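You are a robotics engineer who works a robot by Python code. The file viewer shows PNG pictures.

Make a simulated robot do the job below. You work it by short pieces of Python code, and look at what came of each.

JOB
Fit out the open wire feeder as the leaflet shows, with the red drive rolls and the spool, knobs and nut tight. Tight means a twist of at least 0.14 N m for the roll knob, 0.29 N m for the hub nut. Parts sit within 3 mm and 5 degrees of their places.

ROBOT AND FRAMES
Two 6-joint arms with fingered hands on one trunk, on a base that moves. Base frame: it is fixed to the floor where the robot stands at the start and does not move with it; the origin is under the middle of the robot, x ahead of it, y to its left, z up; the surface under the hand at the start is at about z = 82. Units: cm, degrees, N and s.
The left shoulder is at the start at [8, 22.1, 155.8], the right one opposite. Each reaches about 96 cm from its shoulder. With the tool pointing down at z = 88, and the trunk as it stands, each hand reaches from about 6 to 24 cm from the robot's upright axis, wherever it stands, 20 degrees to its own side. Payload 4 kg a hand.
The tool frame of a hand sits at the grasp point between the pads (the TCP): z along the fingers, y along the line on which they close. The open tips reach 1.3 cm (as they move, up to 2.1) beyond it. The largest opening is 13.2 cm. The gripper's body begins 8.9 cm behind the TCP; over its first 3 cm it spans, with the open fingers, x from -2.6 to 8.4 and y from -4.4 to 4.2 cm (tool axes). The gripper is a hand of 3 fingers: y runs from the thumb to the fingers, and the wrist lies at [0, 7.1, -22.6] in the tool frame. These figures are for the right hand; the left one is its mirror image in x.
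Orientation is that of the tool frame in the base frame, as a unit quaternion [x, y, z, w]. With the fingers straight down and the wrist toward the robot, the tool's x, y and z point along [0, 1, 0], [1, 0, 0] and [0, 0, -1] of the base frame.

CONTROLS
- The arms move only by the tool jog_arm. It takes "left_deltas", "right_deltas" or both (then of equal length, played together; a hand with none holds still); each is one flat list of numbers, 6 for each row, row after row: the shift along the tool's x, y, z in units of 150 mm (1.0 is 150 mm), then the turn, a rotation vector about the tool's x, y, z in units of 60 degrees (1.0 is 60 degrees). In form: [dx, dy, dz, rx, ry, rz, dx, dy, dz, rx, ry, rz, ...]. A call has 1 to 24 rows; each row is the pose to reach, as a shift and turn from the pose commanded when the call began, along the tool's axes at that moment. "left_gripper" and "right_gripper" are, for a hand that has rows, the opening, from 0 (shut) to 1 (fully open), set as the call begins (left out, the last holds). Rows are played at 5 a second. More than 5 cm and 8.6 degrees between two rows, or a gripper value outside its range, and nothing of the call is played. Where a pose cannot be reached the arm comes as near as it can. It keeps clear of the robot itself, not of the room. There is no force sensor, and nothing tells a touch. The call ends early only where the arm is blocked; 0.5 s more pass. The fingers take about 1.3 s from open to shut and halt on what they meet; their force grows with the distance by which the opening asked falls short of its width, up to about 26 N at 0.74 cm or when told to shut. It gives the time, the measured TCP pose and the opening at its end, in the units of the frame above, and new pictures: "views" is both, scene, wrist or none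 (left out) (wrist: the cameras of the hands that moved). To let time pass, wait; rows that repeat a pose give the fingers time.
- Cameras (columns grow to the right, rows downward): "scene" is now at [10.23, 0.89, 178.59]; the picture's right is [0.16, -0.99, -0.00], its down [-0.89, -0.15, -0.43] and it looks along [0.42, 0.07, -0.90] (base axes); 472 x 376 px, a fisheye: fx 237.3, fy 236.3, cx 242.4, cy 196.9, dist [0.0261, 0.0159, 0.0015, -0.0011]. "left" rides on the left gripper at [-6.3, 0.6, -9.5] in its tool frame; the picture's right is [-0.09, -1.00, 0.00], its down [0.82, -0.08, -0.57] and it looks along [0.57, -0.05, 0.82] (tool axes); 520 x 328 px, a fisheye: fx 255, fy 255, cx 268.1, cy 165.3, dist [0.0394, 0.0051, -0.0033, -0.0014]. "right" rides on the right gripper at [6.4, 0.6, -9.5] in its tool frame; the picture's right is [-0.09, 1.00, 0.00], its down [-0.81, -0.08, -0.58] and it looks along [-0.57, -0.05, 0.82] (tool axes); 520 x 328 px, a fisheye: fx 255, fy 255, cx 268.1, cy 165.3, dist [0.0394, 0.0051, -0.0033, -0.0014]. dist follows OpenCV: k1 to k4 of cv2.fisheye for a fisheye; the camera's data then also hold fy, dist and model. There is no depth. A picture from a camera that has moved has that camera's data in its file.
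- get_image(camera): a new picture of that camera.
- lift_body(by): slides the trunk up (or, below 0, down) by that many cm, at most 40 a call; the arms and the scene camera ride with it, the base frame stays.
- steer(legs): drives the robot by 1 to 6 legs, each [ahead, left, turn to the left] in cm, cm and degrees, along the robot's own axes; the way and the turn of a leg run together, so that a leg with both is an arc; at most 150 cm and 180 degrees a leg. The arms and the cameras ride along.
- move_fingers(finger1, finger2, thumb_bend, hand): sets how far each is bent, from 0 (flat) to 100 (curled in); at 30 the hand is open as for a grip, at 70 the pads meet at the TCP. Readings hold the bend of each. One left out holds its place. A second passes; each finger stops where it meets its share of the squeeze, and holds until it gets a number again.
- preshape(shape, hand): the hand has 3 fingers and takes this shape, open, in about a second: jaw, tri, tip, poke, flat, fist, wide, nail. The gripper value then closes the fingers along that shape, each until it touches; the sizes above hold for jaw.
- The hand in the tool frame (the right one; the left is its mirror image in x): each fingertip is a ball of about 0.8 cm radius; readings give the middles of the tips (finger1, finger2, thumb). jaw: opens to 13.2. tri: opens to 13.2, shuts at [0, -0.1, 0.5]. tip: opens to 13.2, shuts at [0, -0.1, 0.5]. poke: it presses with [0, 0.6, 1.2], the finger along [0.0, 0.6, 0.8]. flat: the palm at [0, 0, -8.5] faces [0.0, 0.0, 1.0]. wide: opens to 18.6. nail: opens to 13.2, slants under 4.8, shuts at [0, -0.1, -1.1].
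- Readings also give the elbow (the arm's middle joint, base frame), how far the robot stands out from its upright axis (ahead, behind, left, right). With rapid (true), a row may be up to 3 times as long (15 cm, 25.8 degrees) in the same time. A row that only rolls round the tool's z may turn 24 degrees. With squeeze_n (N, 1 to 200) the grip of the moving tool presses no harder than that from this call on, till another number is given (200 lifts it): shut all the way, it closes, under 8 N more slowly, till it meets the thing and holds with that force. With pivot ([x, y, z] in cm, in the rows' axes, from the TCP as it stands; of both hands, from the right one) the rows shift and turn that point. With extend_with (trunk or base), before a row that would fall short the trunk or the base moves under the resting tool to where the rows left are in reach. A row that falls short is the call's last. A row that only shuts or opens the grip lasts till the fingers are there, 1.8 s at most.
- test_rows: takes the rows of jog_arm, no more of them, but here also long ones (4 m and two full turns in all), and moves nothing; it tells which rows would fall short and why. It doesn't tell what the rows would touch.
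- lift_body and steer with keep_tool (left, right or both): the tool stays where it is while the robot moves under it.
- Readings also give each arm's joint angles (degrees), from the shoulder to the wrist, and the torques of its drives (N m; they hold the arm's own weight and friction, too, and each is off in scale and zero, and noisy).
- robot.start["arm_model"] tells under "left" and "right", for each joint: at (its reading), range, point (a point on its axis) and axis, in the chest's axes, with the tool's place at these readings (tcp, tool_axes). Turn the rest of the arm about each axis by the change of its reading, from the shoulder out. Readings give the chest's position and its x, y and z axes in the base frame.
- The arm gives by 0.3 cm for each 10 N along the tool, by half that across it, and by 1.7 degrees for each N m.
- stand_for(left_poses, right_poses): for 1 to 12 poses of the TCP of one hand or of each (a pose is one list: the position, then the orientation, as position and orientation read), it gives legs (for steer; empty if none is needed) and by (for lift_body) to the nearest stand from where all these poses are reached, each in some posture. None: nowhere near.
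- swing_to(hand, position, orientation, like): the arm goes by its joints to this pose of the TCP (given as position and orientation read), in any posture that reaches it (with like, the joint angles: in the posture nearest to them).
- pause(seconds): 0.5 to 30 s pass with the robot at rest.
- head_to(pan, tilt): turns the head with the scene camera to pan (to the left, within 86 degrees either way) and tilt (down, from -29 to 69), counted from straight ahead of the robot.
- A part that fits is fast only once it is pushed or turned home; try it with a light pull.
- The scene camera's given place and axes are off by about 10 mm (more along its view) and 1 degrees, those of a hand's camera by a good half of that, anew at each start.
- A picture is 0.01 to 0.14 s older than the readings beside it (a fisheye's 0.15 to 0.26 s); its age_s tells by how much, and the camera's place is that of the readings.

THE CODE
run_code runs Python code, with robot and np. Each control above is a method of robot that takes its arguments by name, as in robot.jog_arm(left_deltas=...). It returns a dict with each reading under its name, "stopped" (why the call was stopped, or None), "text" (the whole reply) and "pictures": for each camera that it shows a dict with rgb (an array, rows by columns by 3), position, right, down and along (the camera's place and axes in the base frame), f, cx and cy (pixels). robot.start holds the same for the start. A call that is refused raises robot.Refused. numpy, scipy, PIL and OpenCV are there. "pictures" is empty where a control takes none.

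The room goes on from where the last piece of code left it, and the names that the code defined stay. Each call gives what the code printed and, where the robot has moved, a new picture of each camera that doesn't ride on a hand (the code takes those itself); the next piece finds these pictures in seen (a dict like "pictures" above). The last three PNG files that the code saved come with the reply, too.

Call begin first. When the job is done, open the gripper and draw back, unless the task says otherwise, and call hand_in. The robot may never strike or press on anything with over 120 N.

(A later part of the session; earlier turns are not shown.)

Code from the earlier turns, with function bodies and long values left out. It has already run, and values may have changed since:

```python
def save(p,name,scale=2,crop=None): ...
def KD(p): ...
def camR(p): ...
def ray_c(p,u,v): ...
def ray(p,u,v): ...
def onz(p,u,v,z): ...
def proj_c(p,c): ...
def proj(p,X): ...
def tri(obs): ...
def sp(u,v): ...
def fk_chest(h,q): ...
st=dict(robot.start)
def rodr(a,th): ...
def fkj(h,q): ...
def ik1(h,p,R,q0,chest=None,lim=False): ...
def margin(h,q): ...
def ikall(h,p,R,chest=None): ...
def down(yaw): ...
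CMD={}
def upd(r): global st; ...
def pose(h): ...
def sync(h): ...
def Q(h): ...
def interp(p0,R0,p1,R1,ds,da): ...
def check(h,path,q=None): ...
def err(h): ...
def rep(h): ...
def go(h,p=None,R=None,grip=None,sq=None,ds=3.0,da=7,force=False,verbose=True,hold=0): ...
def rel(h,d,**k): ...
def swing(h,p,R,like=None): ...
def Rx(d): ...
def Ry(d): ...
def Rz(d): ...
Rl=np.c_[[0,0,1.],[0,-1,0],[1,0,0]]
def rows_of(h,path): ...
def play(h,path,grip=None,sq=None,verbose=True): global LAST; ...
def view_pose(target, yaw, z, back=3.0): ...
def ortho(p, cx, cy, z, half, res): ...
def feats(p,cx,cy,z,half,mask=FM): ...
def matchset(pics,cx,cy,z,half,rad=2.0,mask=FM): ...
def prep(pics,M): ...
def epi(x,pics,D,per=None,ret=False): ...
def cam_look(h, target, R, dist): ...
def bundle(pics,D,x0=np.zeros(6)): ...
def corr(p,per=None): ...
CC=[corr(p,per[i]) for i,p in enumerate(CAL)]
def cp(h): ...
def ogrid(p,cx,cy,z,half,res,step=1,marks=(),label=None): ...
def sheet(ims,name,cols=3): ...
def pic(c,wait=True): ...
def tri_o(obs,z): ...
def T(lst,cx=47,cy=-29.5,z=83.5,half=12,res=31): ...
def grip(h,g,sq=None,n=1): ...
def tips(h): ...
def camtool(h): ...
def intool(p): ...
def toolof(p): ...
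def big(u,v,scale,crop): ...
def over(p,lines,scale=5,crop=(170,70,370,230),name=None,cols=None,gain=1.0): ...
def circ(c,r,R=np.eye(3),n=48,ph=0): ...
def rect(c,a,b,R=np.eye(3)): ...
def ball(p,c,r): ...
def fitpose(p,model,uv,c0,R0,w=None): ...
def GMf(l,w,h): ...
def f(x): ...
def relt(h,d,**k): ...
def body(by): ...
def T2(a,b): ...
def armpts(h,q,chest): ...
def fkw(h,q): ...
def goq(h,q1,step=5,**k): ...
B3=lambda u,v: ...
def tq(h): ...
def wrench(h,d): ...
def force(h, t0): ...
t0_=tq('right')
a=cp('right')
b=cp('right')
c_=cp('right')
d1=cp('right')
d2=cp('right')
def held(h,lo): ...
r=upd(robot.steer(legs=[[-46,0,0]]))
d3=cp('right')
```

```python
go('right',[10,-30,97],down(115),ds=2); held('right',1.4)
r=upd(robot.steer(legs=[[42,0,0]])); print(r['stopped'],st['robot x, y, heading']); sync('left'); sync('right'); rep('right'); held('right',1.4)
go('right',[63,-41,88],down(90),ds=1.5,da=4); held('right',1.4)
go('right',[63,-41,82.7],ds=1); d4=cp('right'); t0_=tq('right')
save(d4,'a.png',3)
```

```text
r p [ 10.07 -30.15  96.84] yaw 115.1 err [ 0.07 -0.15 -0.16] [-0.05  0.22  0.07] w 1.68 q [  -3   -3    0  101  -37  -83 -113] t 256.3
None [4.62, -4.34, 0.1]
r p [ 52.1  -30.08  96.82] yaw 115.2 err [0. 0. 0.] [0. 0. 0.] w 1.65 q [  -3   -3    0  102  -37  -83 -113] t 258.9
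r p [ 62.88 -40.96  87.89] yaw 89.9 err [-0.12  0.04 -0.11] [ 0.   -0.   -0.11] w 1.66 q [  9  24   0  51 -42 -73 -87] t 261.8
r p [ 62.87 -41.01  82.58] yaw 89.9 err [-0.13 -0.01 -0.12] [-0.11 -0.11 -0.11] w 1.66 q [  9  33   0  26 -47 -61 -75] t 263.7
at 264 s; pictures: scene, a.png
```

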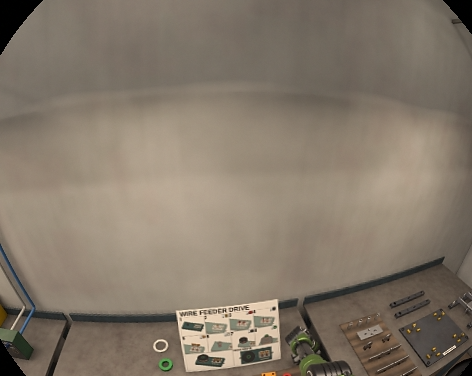

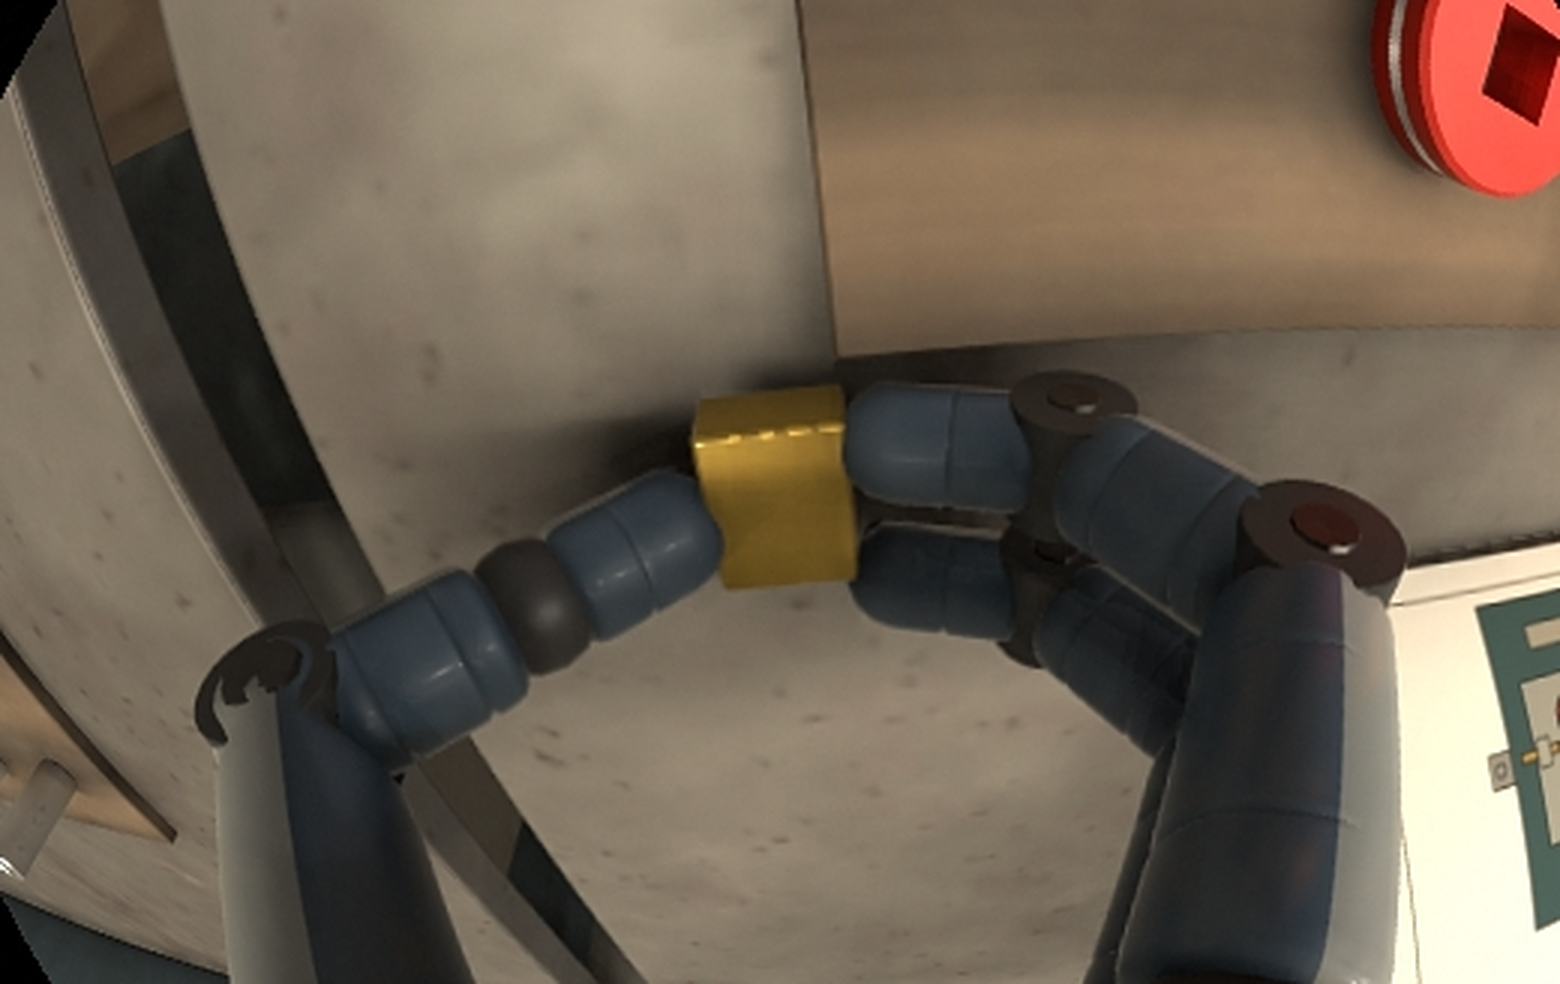

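```python
rel('right',[0.8,0,1.0],ds=.7)
r=upd(robot.lift_body(by=-4,keep_tool='right')); sync('left'); print(r['stopped']); rep('right'); sync('right')
def touch(h,zmin,step=.13,fmax=2.2,base=None,pr=True):
    upd(robot.pause(seconds=.5)); t0=tq(h) if base is None else base
    while CMD[h][0][2]>zmin+1e-6:
        rel(h,[0,0,-min(step,CMD[h][0][2]-zmin)],verbose=False); f_=force(h,t0)
        if pr: print(CMD[h][0],pose(h)[0],f_,st[h+'_gripper_width'])
        if f_[2]>fmax: return True
    return False
go('right',[63.8,-41,82.5],down(90),ds=.5)
print(touch('right',81.4))
```

```text
r p [ 63.57 -41.04  83.68] yaw 89.9 err [-0.23 -0.04 -0.02] [-0.11 -0.11 -0.11] w 1.66 q [  9  33   0  27 -46 -62 -76] t 264.9
None
r p [ 63.61 -41.1   83.68] yaw 89.9 err [-0.19 -0.1  -0.02] [-0.11 -0.11 -0.11] w 1.66 q [  9  26   0  47 -42 -71 -86] t 266.2
r p [ 63.84 -41.06  82.44] yaw 89.9 err [ 0.04 -0.06 -0.06] [-0.11 -0.11 -0.11] w 1.65 q [  9  28   0  42 -43 -69 -83] t 267.3
[ 63.8  -41.    82.37] [ 63.8  -40.95  82.37] [ 0.19  0.12 -0.59] 1.65
[ 63.8  -41.    82.24] [ 63.76 -41.04  82.34] [-0.62  0.95  1.37] 1.65
[ 63.8  -41.    82.11] [ 63.86 -40.91  82.17] [-0.5   0.65 -0.09] 1.65
[ 63.8  -41.    81.98] [ 63.86 -41.    82.12] [-0.08  0.88 -0.3 ] 1.65
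[ 63.8  -41.    81.85] [ 63.76 -40.98  81.99] [-0.09  0.15 -0.77] 1.65
[ 63.8  -41.    81.72] [ 63.95 -41.05  81.85] [-1.18 -0.26  2.83] 1.66
True
at 271 s; pictures: scene
```

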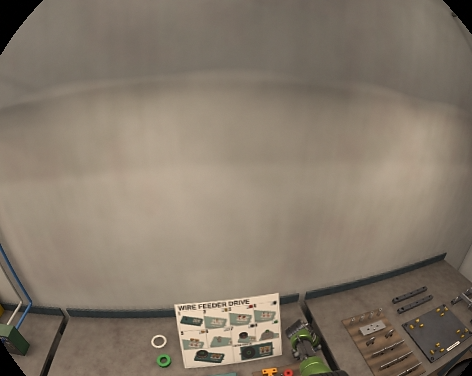

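```python
rel('right',[0,0,.15],verbose=False)
grip('right',.24,n=2); tips('right')
rel('right',[0,0,4],ds=1); e1=cp('right')
upd(robot.head_to(pan=0,tilt=62))
go('right',[48,-38,102],down(120))
swing('right',[48,-38,102],down(235),like=[30,-3,0,110,40,-100,110])
go('right',[61,-41,92],down(262)); e2=cp('right')
go('right',[63.8,-41,86],down(270),ds=1.5); e3=cp('right')
sheet([ogrid(q,63.8,-41,83.2,2.5,100,step=.5) for q in (e1,e2,e3)],'a.png'); save(e3,'b.png',2)
```

```text
w 3.15 nail [65.0, 65.0, 48.0] [[1.2, 2.42, -1.13], [-1.2, 2.42, -0.99], [0.02, -2.43, -1.18]]
r p [ 63.88 -40.89  85.86] yaw 89.9 err [ 0.08  0.11 -0.01] [-0.11 -0.23 -0.11] w 3.15 q [  9  25   0  54 -41 -75 -89] t 274.5
r p [ 47.98 -38.12 101.97] yaw 120.1 err [-0.02 -0.12 -0.03] [-0.19 -0.17  0.13] w 3.16 q [  11   -6    0  120  -29  -86 -136] t 278.7
r p [ 48.04 -38.01 102.07] yaw 235.3 err [ 0.04 -0.01  0.07] [-0.25 -0.04  0.34] w 3.16 q [  30   -1    0  115   42 -105  109] t 283.8
r p [ 60.96 -41.03  91.99] yaw 262.0 err [-0.04 -0.03 -0.01] [ 0.    0.   -0.02] w 3.16 q [  25   23    0   66   39 -100   76] t 285.5
r p [ 63.79 -40.89  85.92] yaw 269.9 err [-0.01  0.11 -0.08] [-0.11  0.11 -0.11] w 3.16 q [ 24  35   0  36  36 -90  60] t 287.5
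at 288 s; pictures: scene, a.png, b.png
```

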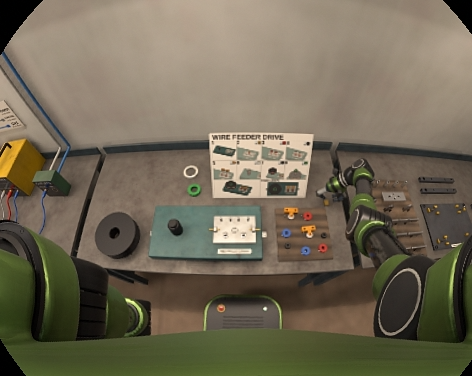

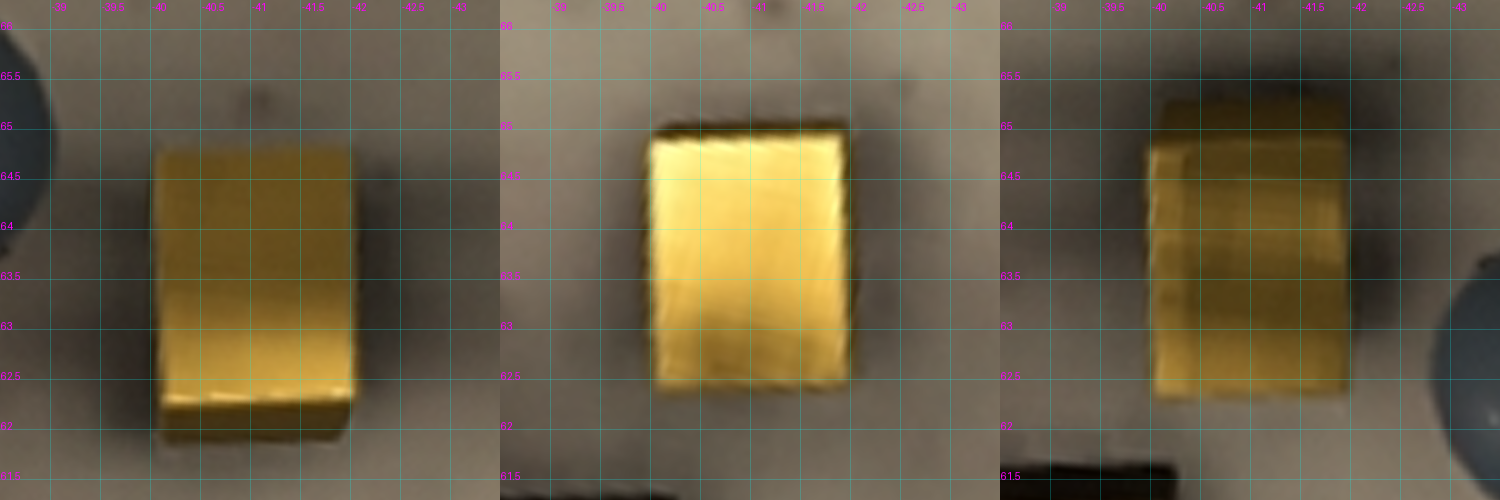

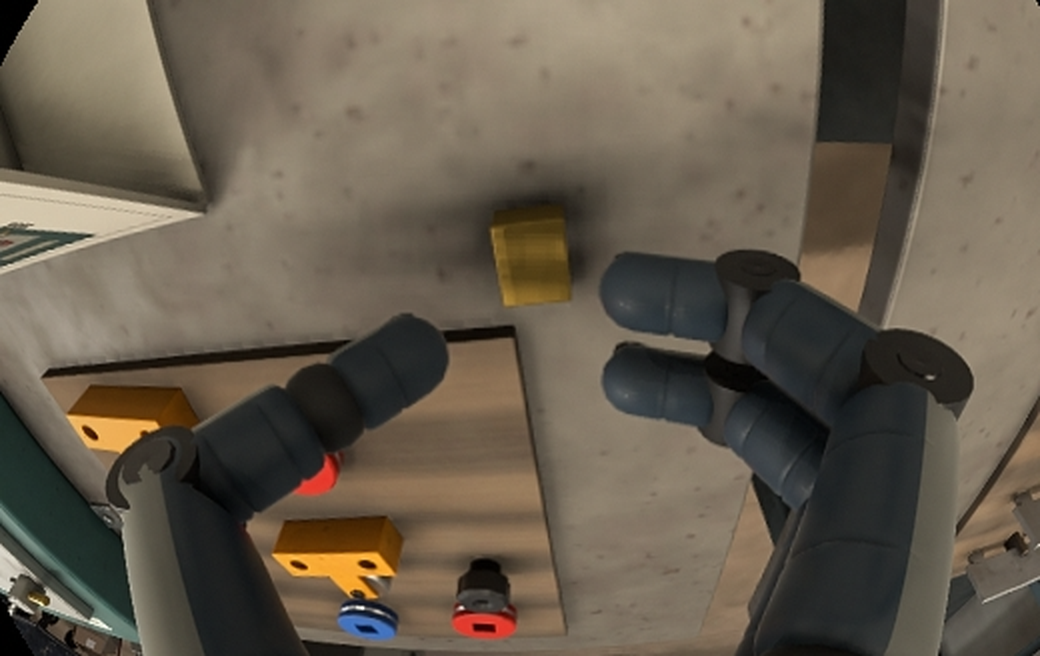

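```python
go('right',[63.68,-41.0,82.35],down(271.3),ds=.8)
print(touch('right',81.55))
a=cp('right')
grip('right',0,sq=5,n=4); tips('right')
rel('right',[0,0,.8],ds=.3); b=cp('right'); tips('right')
sheet([over(intool(q),[rect([0,0,-1.3],2.6,2.0)],5,(200,80,330,230),gain=1.3) for q in (a,b)],'a.png')
```

```text
Traceback (most recent call last):
  File "code54", line 2, in <module>
    go('right',[63.68,-41.0,82.35],down(271.3),ds=.8)
    ~~^^^^^^^^^^^^^^^^^^^^^^^^^^^^^^^^^^^^^^^^^^^^^^^
  File "code4", line 48, in go
    if (mn<1 or mj>35) and not force: raise Exception('path bad margin %.1f jump %.1f q %s'%(mn,mj,q))
                                      ^^^^^^^^^^^^^^^^^^^^^^^^^^^^^^^^^^^^^^^^^^^^^^^^^^^^^^^^^^^^^^^^
Exception: path bad margin -999.0 jump 999.0 q [ 23.64  41.44   0.    20.81  36.26 -82.99  54.48]
at 288 s; pictures: none, as the robot has not moved
```

```python
def bodyk(by,h='right'):
    r=upd(robot.lift_body(by=by,keep_tool=h))
    if r['stopped']: print(r['stopped'])
    sync('left'); sync('right')
bodyk(-5)
go('right',[63.68,-41.0,82.35],down(271.3),ds=.8)
print(touch('right',81.55))
a=cp('right')
grip('right',0,sq=5,n=4); tips('right')
rel('right',[0,0,.8],ds=.3); b=cp('right'); tips('right')
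sheet([over(intool(q),[rect([0,0,-1.3],2.6,2.0)],5,(200,80,330,230),gain=1.3) for q in (a,b)],'a.png')
```

```text
r p [ 63.68 -41.03  82.37] yaw 271.5 err [ 0.   -0.03  0.02] [0.11 0.   0.19] w 3.16 q [ 23  34   0  41  36 -94  61] t 291.0
[ 63.68 -41.    82.22] [ 63.81 -40.97  82.18] [-0.13  0.23  1.66] 3.16
[ 63.68 -41.    82.09] [ 63.67 -40.96  82.07] [-0.91 -0.76  1.9 ] 3.16
[ 63.68 -41.    81.96] [ 63.64 -40.96  82.01] [-0.61 -0.08  0.78] 3.16
[ 63.68 -41.    81.83] [ 63.6  -40.9   81.92] [-0.44  0.11  0.52] 3.16
[ 63.68 -41.    81.7 ] [ 63.61 -40.86  81.87] [-0.92  0.06  3.74] 3.22
True
w 1.65 nail [71.0, 71.0, 50.0] [[1.15, 1.53, -1.11], [-1.2, 1.61, -1.04], [0.01, -1.71, -1.14]]
r p [ 63.58 -41.05  82.55] yaw 271.5 err [-0.1  -0.05  0.05] [0.   0.   0.19] w 1.62 q [ 24  33   0  42  36 -94  62] t 297.5
w 1.62 nail [71.0, 71.0, 50.0] [[1.22, 1.52, -0.95], [-1.2, 1.61, -1.04], [0.01, -1.71, -1.14]]
at 298 s; pictures: scene, a.png
```

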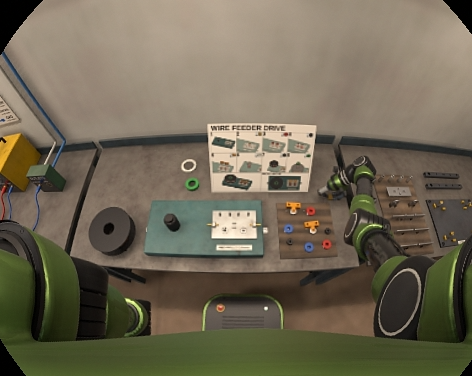

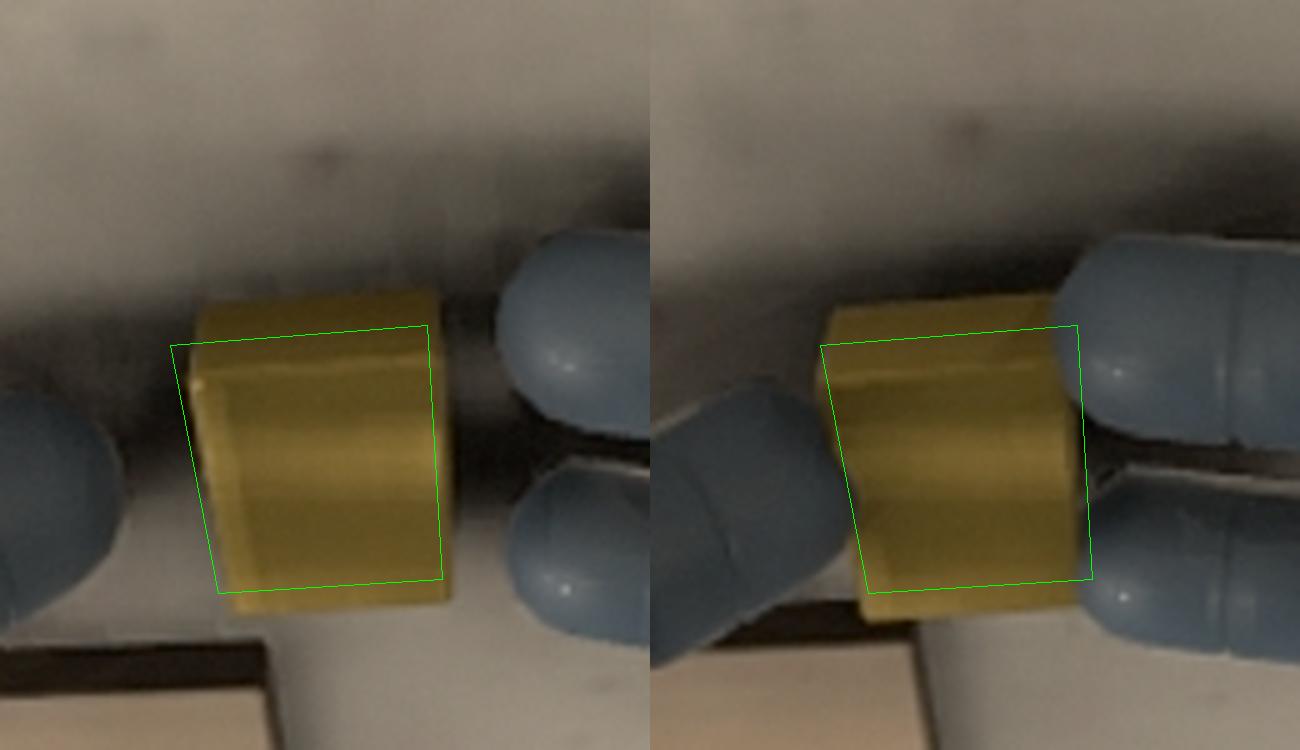

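```python
rel('right',[0,0,-.65],ds=.3)
grip('right',.24,n=2)
rel('right',[-.26,0,.05]); rel('right',[0,0,-.18])
a=cp('right')
grip('right',0,sq=5,n=4); tips('right')
rel('right',[0,0,.8],ds=.3); b=cp('right'); tips('right')
sheet([over(intool(q),[rect([0,0,-1.3],2.6,2.0)],5,(200,80,330,230),gain=1.3) for q in (a,b)],'a.png')
```

```text
r p [ 63.7  -40.96  81.94] yaw 271.5 err [0.02 0.04 0.09] [0.   0.   0.19] w 1.62 q [ 24  34   0  40  36 -93  61] t 298.9
r p [ 63.45 -40.96  81.97] yaw 271.5 err [0.03 0.04 0.07] [0.11 0.   0.19] w 3.1 q [ 24  33   0  42  36 -94  61] t 301.0
r p [ 63.56 -40.8   81.89] yaw 271.5 err [0.14 0.2  0.17] [ 0.12 -0.11  0.19] w 3.08 q [ 24  34   0  40  36 -93  61] t 301.5
w 1.79 nail [71.0, 71.0, 49.0] [[1.17, 1.66, -1.1], [-1.17, 1.7, -1.11], [0.08, -1.79, -1.34]]
r p [ 63.34 -40.97  82.56] yaw 271.5 err [-0.08  0.03  0.04] [0.   0.   0.19] w 1.8 q [ 24  32   0  44  36 -95  62] t 305.0
w 1.8 nail [71.0, 71.0, 49.0] [[1.17, 1.66, -1.1], [-1.17, 1.7, -1.11], [0.08, -1.79, -1.34]]
at 305 s; pictures: scene, a.png
```

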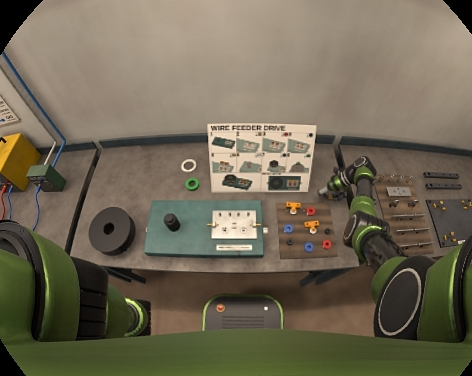

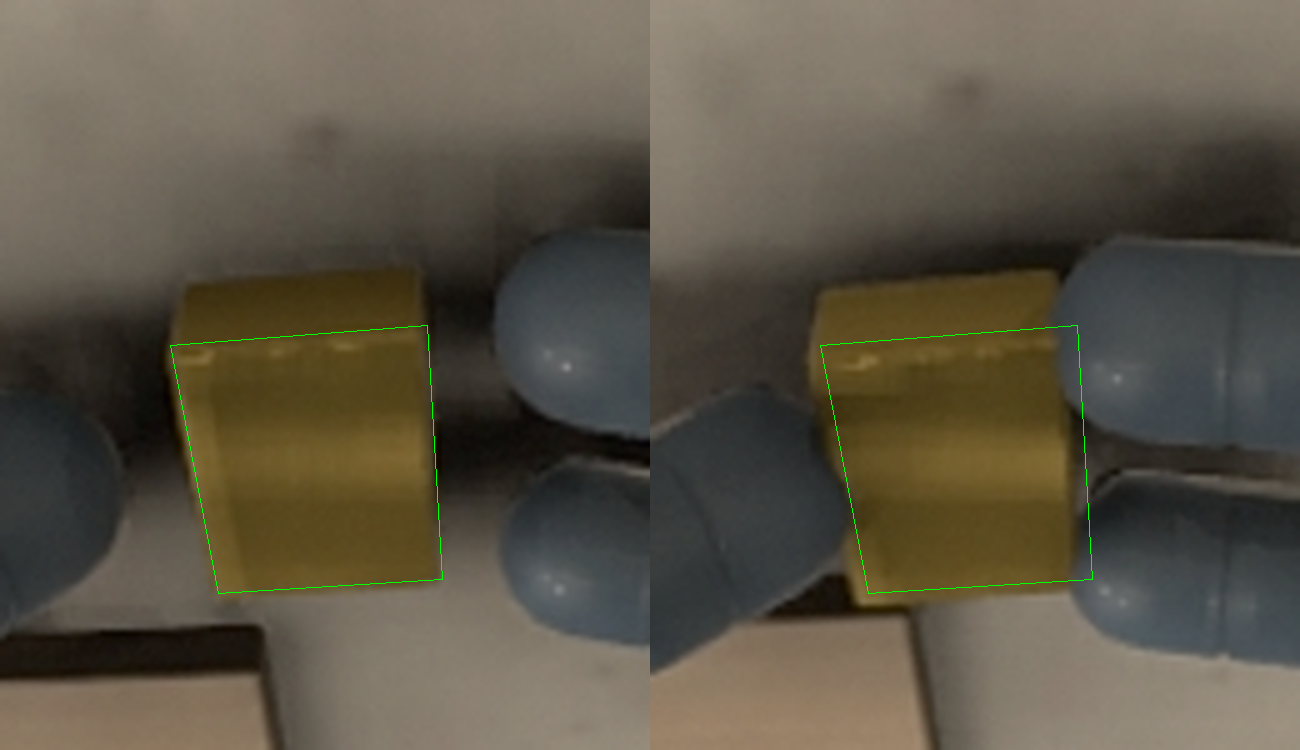

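```python
go('right',[60,-39,91],down(265),ds=1.2); held('right',1.5)
sheet([ogrid(CC[i],39,-9.5,87.1,4.5,55) for i in (1,13,16,17)],'a.png',2)
for bx,cz in [(-15,140),(-25,140),(-25,130),(-35,135),(-20,147)]:
    o=ikall('right',[39,-10,88.4],Rl,np.array([bx,-4,cz]))
    print(bx,cz,[(round(margin('right',q)),np.round(q).astype(int).tolist()) for q in o[:2]], armpts('right',o[0],np.array([bx,-4,cz]))[2] if o else '')
```

```text
r p [ 59.89 -38.98  91.03] yaw 265.3 err [-0.11  0.02  0.03] [-0.35 -0.21  0.3 ] w 1.8 q [  24   20    0   78   40 -108   80] t 307.5
-15 140 [(37, [-21, -15, 0, 86, -48, 27, 135]), (32, [-21, -15, 0, 86, 132, -27, -45])] [-12.84 -27.99 102.81]
-25 140 [(41, [-15, 0, 0, 72, 123, -31, -37]), (29, [-15, 0, 0, 72, -57, 31, 143])] [-13.9  -25.04 102.56]
-25 130 [(53, [-15, -5, 0, 94, 91, -25, -1]), (-7, [-15, -5, 0, 94, -89, 25, 179])] [-16.62 -25.76  92.38]
-35 135 [(52, [-12, 13, 0, 65, 112, -31, -25]), (17, [-12, 13, 0, 65, -68, 31, 155])] [-15.52 -23.54  99.4 ]
-20 147 [(50, [-17, -1, 0, 60, -39, 38, 122]), (23, [-17, -1, 0, 60, 141, -38, -58])] [ -9.54 -25.07 109.5 ]
at 307 s; pictures: scene, a.png
```

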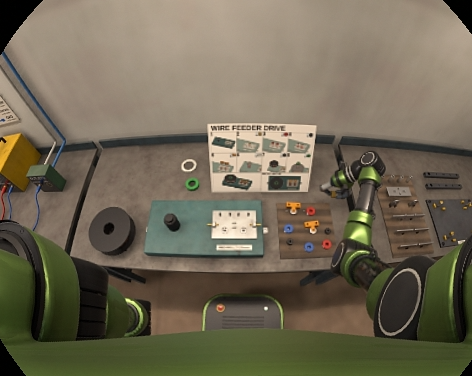

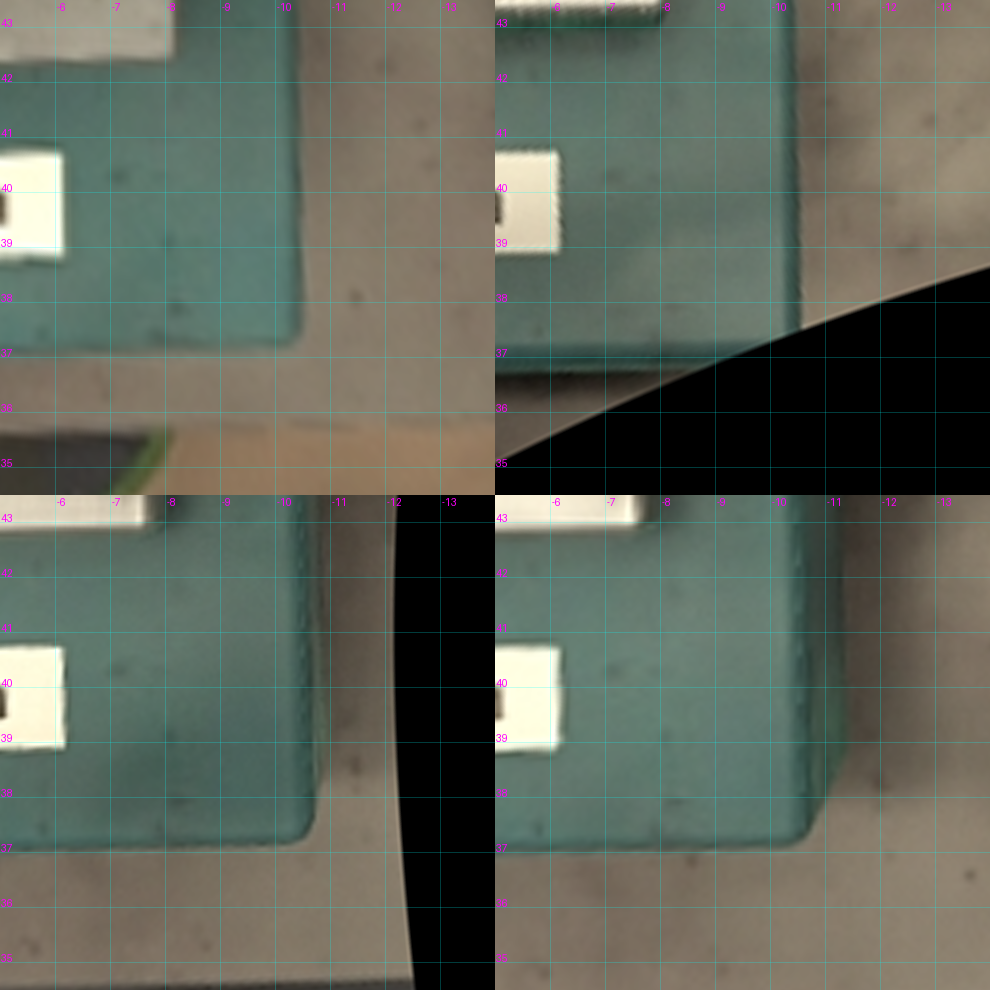

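```python
go('right',[52,-25,95],down(255),ds=1.5); held('right',1.5)
go('right',[44,-9,95],down(265),ds=1.5); held('right',1.5)
r=upd(robot.steer(legs=[[-28,0,0]],keep_tool='right')); print(r['stopped'],st['robot x, y, heading']); sync('left'); sync('right'); rep('right'); held('right',1.5)
Rh=Rz(1.3)@Rl
Rm=Ry(-45)@down(271.3)
print(check('right',interp(*CMD['right'],np.array([42,-9,95.]),Rm,3,5)))
go('right',[42,-9,95],Rm,da=4); held('right',1.5)
bodyk(-14); rep('right')
go('right',[40,-9.95,92.5],Rh,da=4); held('right',1.5)
a=cp('right'); save(a,'a.png',3)
```

```text
r p [ 51.98 -24.96  94.99] yaw 255.3 err [-0.02  0.04 -0.01] [-0.01 -0.11  0.3 ] w 1.8 q [   9    1    0  109   41 -102  107] t 310.3
r p [43.9  -8.94 95.  ] yaw 265.1 err [-0.1   0.06  0.  ] [0.   0.11 0.07] w 1.77 q [-18  -8   0 118  37 -92 120] t 313.9
None [-23.15, -3.84, 0.3]
r p [43.76 -8.64 94.82] yaw 265.4 err [0. 0. 0.] [0. 0. 0.] w 1.75 q [ -9  35   0  60  39 -85 104] t 320.0
(np.float64(32.180416948806226), np.float64(5.266973599849592), array([-12.33,   7.22,   0.  ,  90.94,  38.71, -54.99,  74.32]))
r p [41.82 -9.12 95.26] yaw 270.8 err [-0.18 -0.12  0.26] [-0.05  0.08 -0.08] w 1.75 q [-13   7   0  92  38 -55  75] t 323.6
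r p [41.82 -9.11 95.26] yaw 270.9 err [0. 0. 0.] [0. 0. 0.] w 1.75 q [-13  12   0 110  32 -74  89] t 326.3
r p [40.05 -9.97 92.3 ] yaw 271.2 err [ 0.05 -0.02 -0.2 ] [-0.08  0.08 -0.09] w 1.75 q [-14  -6   0  98  86 -27   4] t 329.2
at 330 s; pictures: scene, a.png
```

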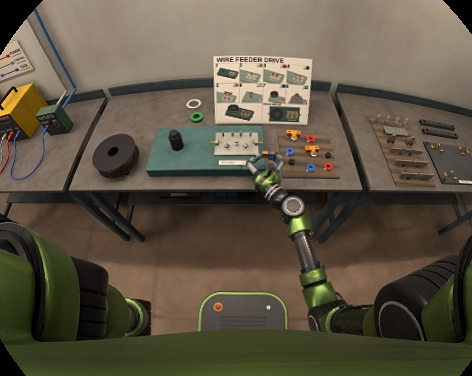

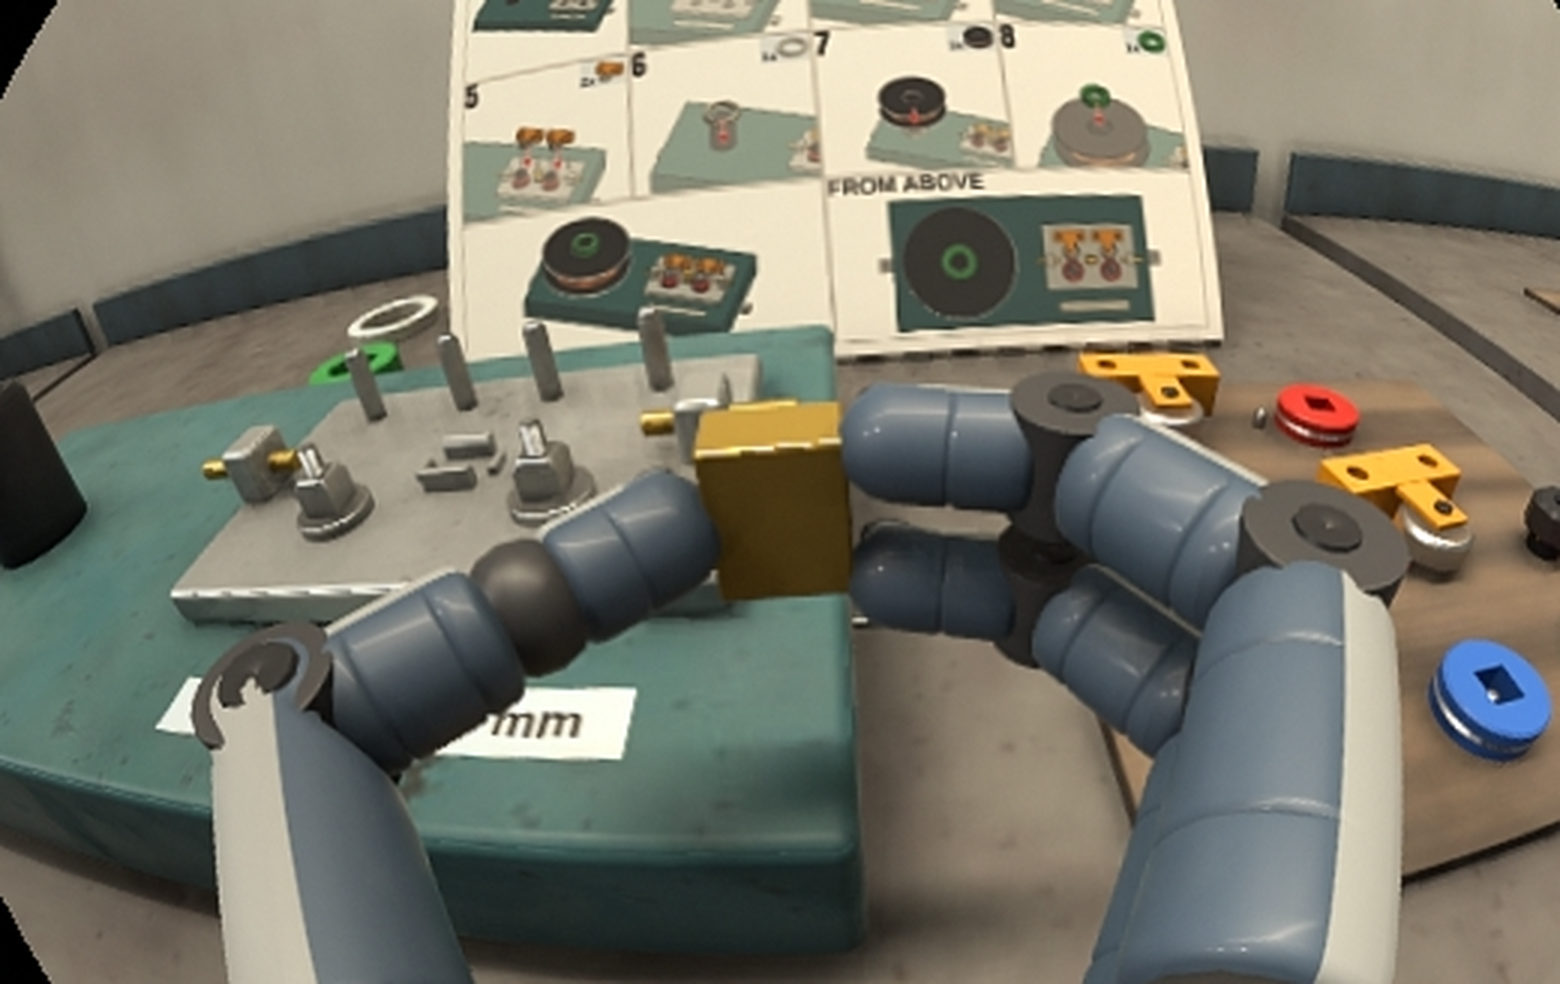

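```python
go('right',[39.9,-9.95,89.4],Rh,ds=1); a=cp('right'); t,Rt=toolof(a)
edge=np.array([[37.1,-6,87.1],[37.15,-10.6,87.1],[44,-10.45,87.1]]); edge=np.vstack([np.linspace(edge[0],edge[1],10),np.linspace(edge[1],edge[2],10)])
blk=[rect([-.08,-.1,z],2.6,2.0)@Rt.T+t for z in (-1.3,-.1)]
over(a,[edge]+blk+[[[46.09,-2.96,90.64]],[[52.3,-4.76,90.82]]],6,(150,90,370,290),'a.png',gain=1.2)
```

```text
r p [39.82 -9.96 89.27] yaw 271.3 err [-0.08 -0.01 -0.13] [-0.    0.08 -0.  ] w 1.75 q [-14  -6   0  93  96 -27  -7] t 330.9
at 331 s; pictures: scene, a.png
```

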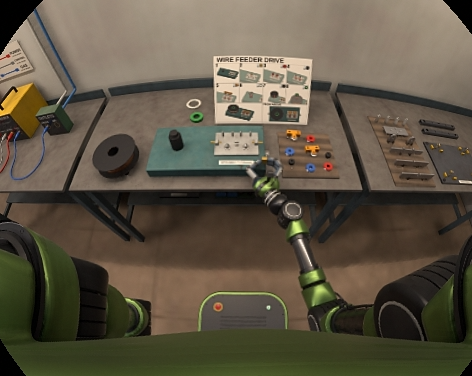

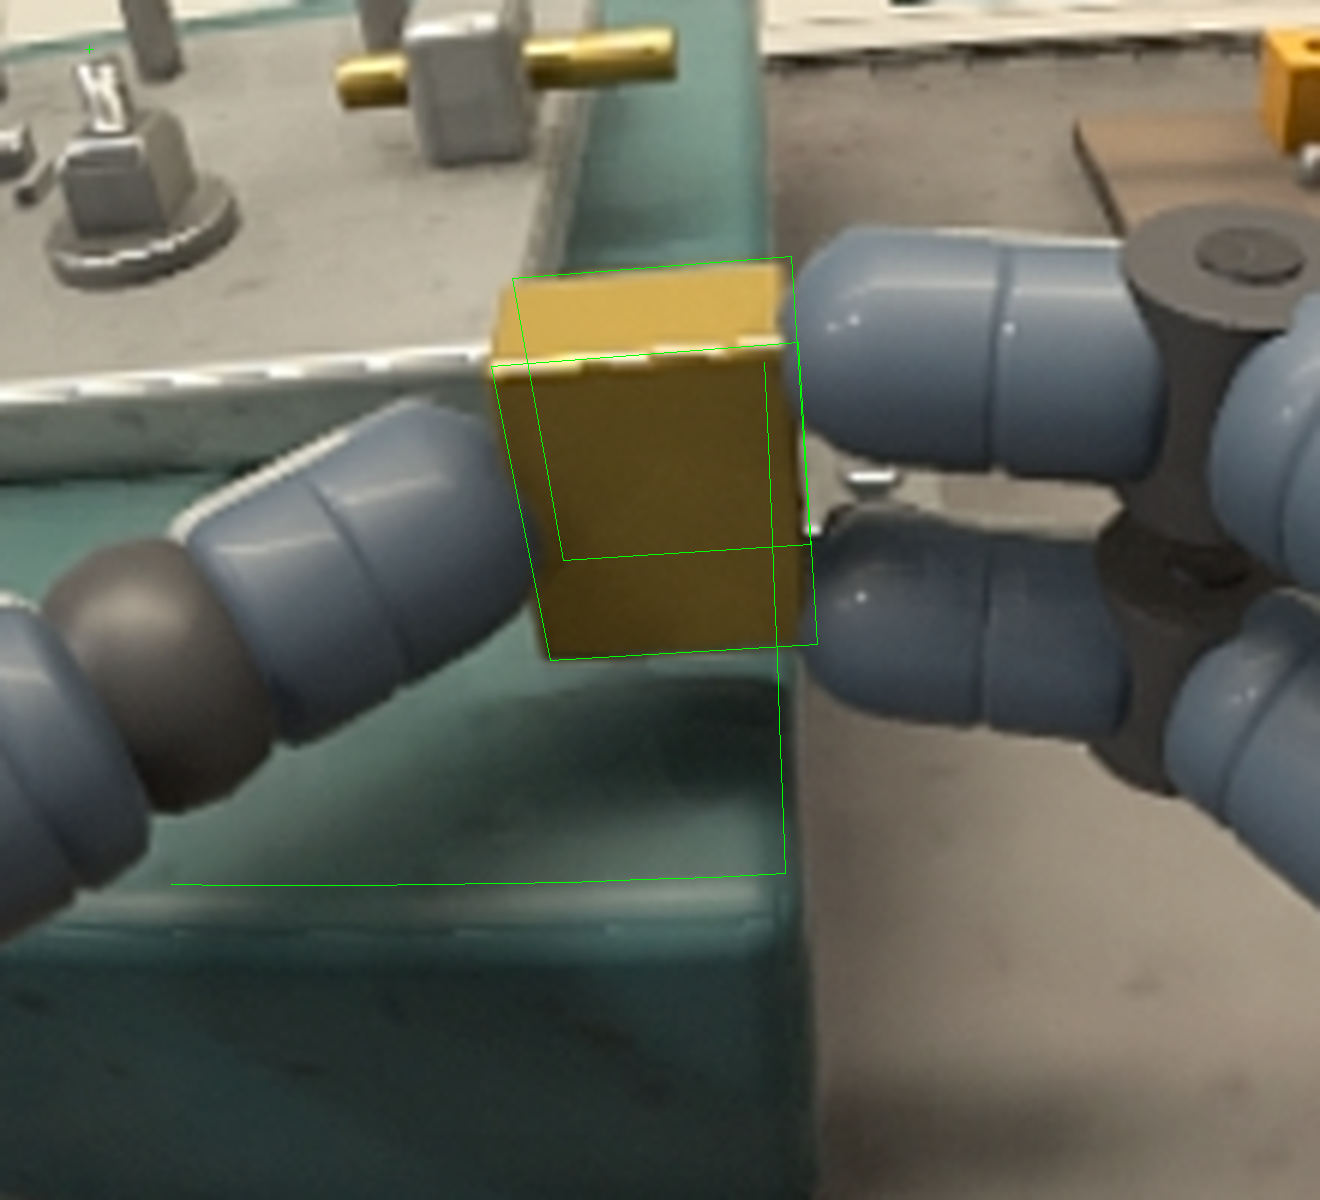

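```python
go('right',[39.9,-10.17,88.9],ds=.5)
print(touch('right',88.1,step=.1,fmax=2.5))
a=cp('right'); t,Rt=toolof(a); print(t)
blk=[rect([-.08,-.1,z],2.6,2.0)@Rt.T+t for z in (-1.3,-.1)]
over(a,[edge]+blk,6,(150,90,370,290),'a.png',gain=1.2)
```

```text
r p [ 39.89 -10.18  88.83] yaw 271.2 err [-0.01 -0.01 -0.07] [-0.08  0.08 -0.09] w 1.75 q [-13  -6   0  92  97 -28  -8] t 332.2
[ 39.9  -10.17  88.8 ] [ 39.91 -10.02  88.67] [-2.52 -1.77  2.01] 1.75
[ 39.9  -10.17  88.7 ] [ 39.89 -10.04  88.65] [-2.55 -0.91  0.23] 1.75
[ 39.9  -10.17  88.6 ] [ 39.8  -10.15  88.59] [-1.77 -1.53  0.4 ] 1.75
[ 39.9  -10.17  88.5 ] [ 39.88 -10.14  88.45] [-2.42 -1.4   1.29] 1.75
[ 39.9  -10.17  88.4 ] [ 39.92 -10.16  88.41] [-4.3  -1.48  1.34] 1.75
[ 39.9  -10.17  88.3 ] [ 39.89 -10.09  88.18] [-3.92 -1.63  1.43] 1.75
[ 39.9  -10.17  88.2 ] [ 39.88 -10.1   88.18] [-3.22 -1.27  1.65] 1.75
[ 39.9  -10.17  88.1 ] [ 39.87 -10.09  88.14] [-5.85 -2.28  4.33] 1.75
True
[ 39.86 -10.07  88.24]
at 337 s; pictures: scene, a.png
```

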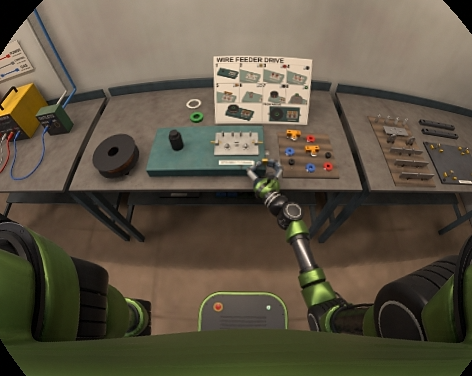

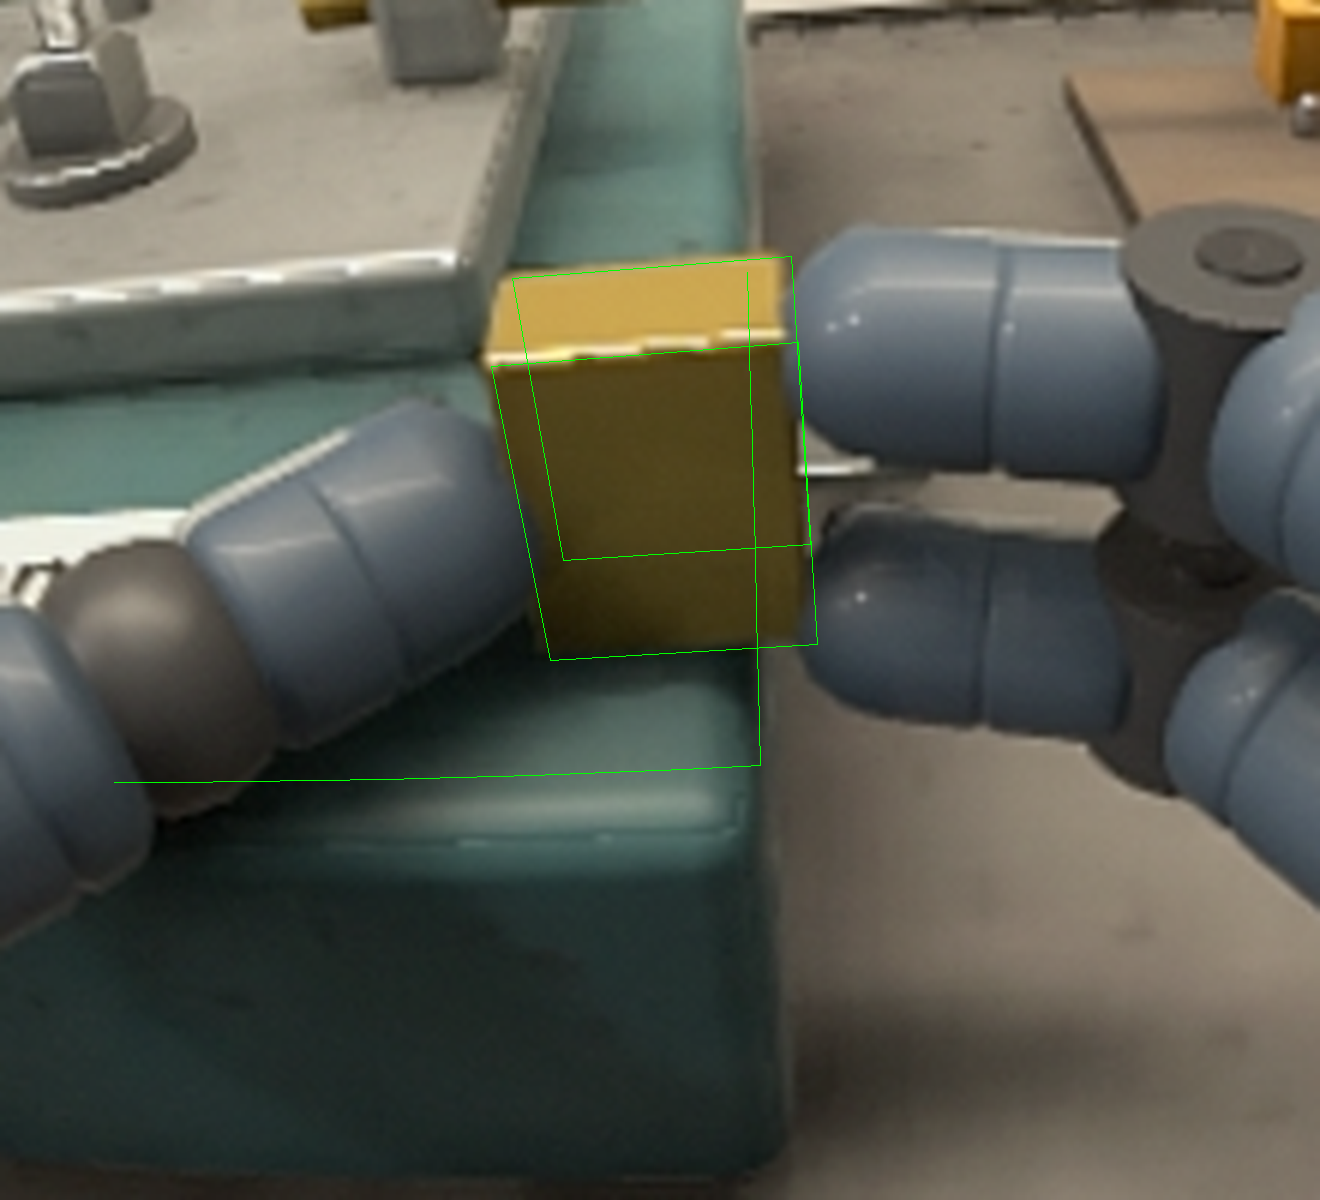

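```python
rel('right',[0,0,.1],verbose=False)
grip('right',.22,n=2); a=cp('right')
grip('right',.34,n=1)
rel('right',[0,0,4],ds=.8); b=cp('right')
sheet([over(q,[],4,(150,90,370,290),gain=1.2) for q in (a,b)],'a.png')
```

```text
r p [ 40.01 -10.16  92.19] yaw 271.2 err [ 0.11  0.01 -0.01] [-0.08  0.08 -0.09] w 4.47 q [-13  -6   0  98  87 -28   4] t 341.2
at 342 s; pictures: scene, a.png
```

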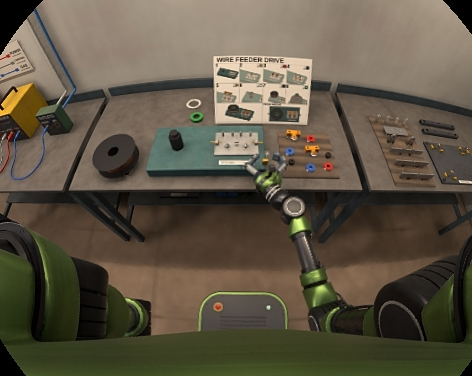

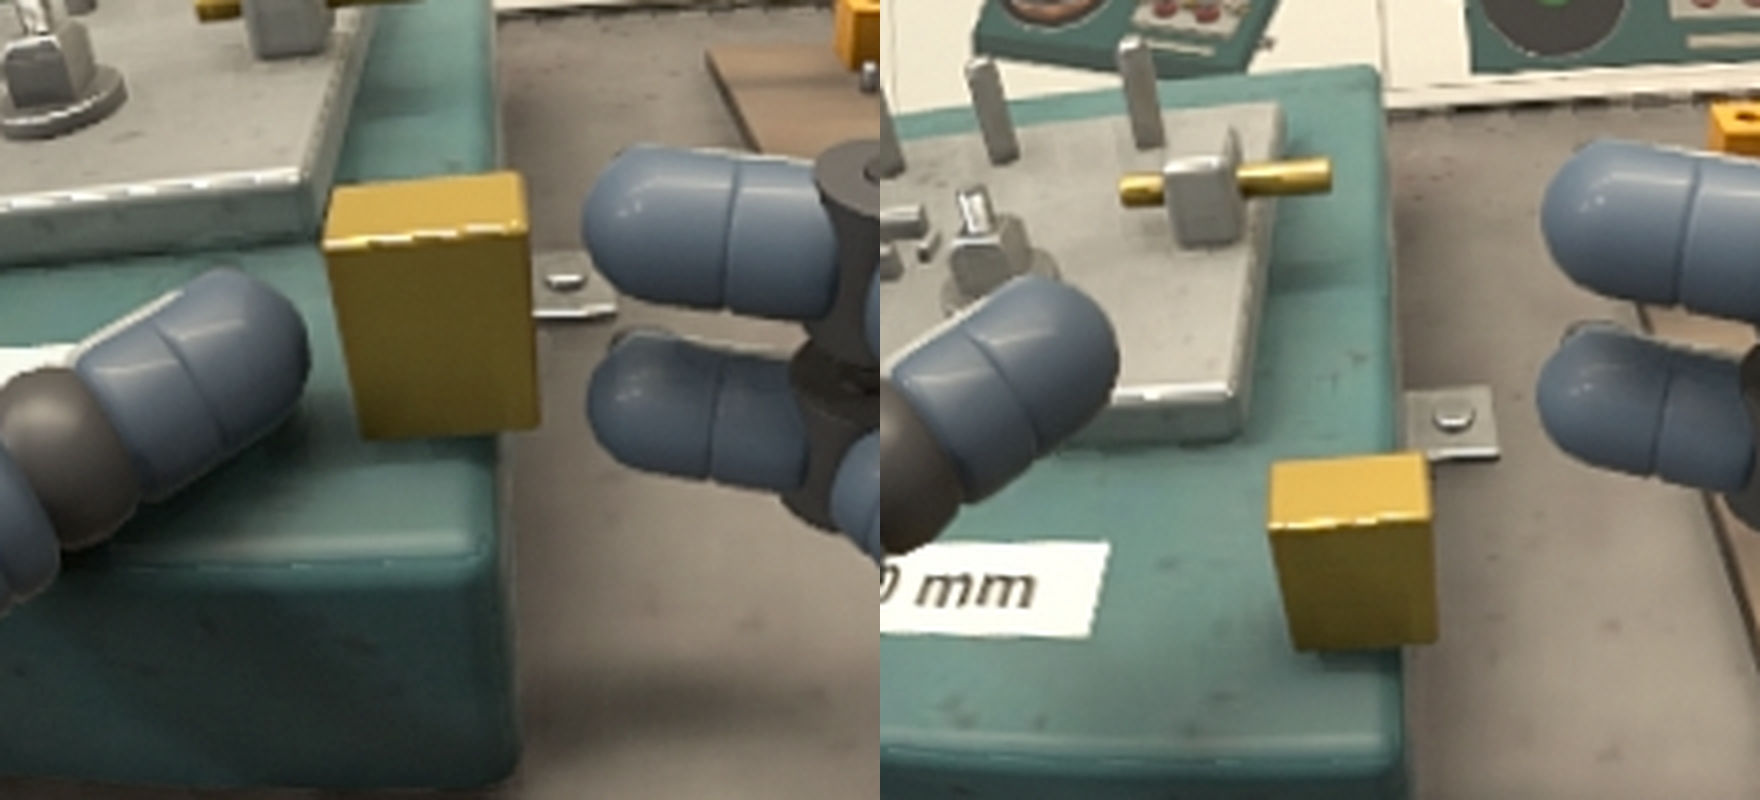

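```python
go('right',[36,-14,100],Ry(-40)@down(265))
body(154.5-st['chest position'][2]); rep('right')
go('right',[22,-26,104],down(245))
swing('right',[22,-26,104],down(130),like=[0,-6,0,110,-30,-90,-130])
r=upd(robot.steer(legs=[[23.5,0,-0.3]])); print(r['stopped'],st['robot x, y, heading']); sync('left'); sync('right'); rep('right')
upd(robot.preshape(shape='jaw',hand='right')); grip('right',1.0)
NEW=[]
for p_,yaw in [([44.5,-5,97],150),([47,-6,96],181),([47,-1,95],181),([43,-1,96],110),([39.2,-10,95],181.3)]:
    go('right',p_,down(yaw)); NEW.append(cp('right'))
sheet([ogrid(q,47,-1,88.3,(6.5,9.5),40) for q in NEW[:4]],'a.png',2)
sheet([ogrid(q,39.2,-10,89.55,2.5,100,step=.5) for q in (NEW[1],NEW[4])],'b.png',2)
```

```text
r p [ 35.97 -13.94  99.74] yaw 266.2 err [-0.03  0.06 -0.26] [ 0.01 -0.03  0.  ] w 4.47 q [ -7   8   0 125  35 -86 100] t 344.2
r p [ 36.05 -13.96 121.48] yaw 266.2 err [0. 0. 0.] [0. 0. 0.] w 4.47 q [ -7   8   0 125  35 -86 100] t 347.3
r p [ 21.94 -26.05 104.1 ] yaw 244.8 err [-0.06 -0.05  0.1 ] [-0.11  0.02 -0.18] w 4.47 q [ 12  -3   0 116  39 -99 115] t 349.6
r p [ 22.11 -26.08 103.98] yaw 130.1 err [ 0.11 -0.08 -0.02] [0.07 0.15 0.13] w 4.47 q [  -8   -5    0  118  -33  -90 -128] t 354.7
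None [0.09, -3.76, -0.0]
r p [ 45.51 -26.08 103.79] yaw 129.8 err [0. 0. 0.] [0. 0. 0.] w 4.47 q [  -8   -5    0  118  -33  -90 -128] t 357.1
r p [44.28 -5.16 97.32] yaw 149.7 err [-0.22 -0.16  0.32] [ 0.2   0.11 -0.25] w 13.09 q [ -38    1    0  100  -37  -85 -114] t 360.7
r p [46.81 -6.19 96.23] yaw 180.8 err [-0.19 -0.19  0.23] [ 0.08 -0.24 -0.19] w 13.09 q [ -32   -2    0  101  -21  -65 -146] t 362.6
r p [46.91 -0.96 95.09] yaw 180.8 err [-0.09  0.04  0.09] [ 0.   -0.16 -0.19] w 13.09 q [ -38    3    0   94  -25  -65 -139] t 364.1
r p [42.86 -1.08 96.15] yaw 110.3 err [-0.14 -0.08  0.15] [ 0.06 -0.34  0.28] w 13.09 q [ -44   10    0   87  -39 -110  -76] t 367.3
r p [ 39.14 -10.    95.18] yaw 181.1 err [-0.06  0.    0.18] [ 0.09 -0.4  -0.17] w 13.09 q [ -33  -15    0  112  -22  -63 -144] t 370.4
at 371 s; pictures: scene, a.png, b.png
```

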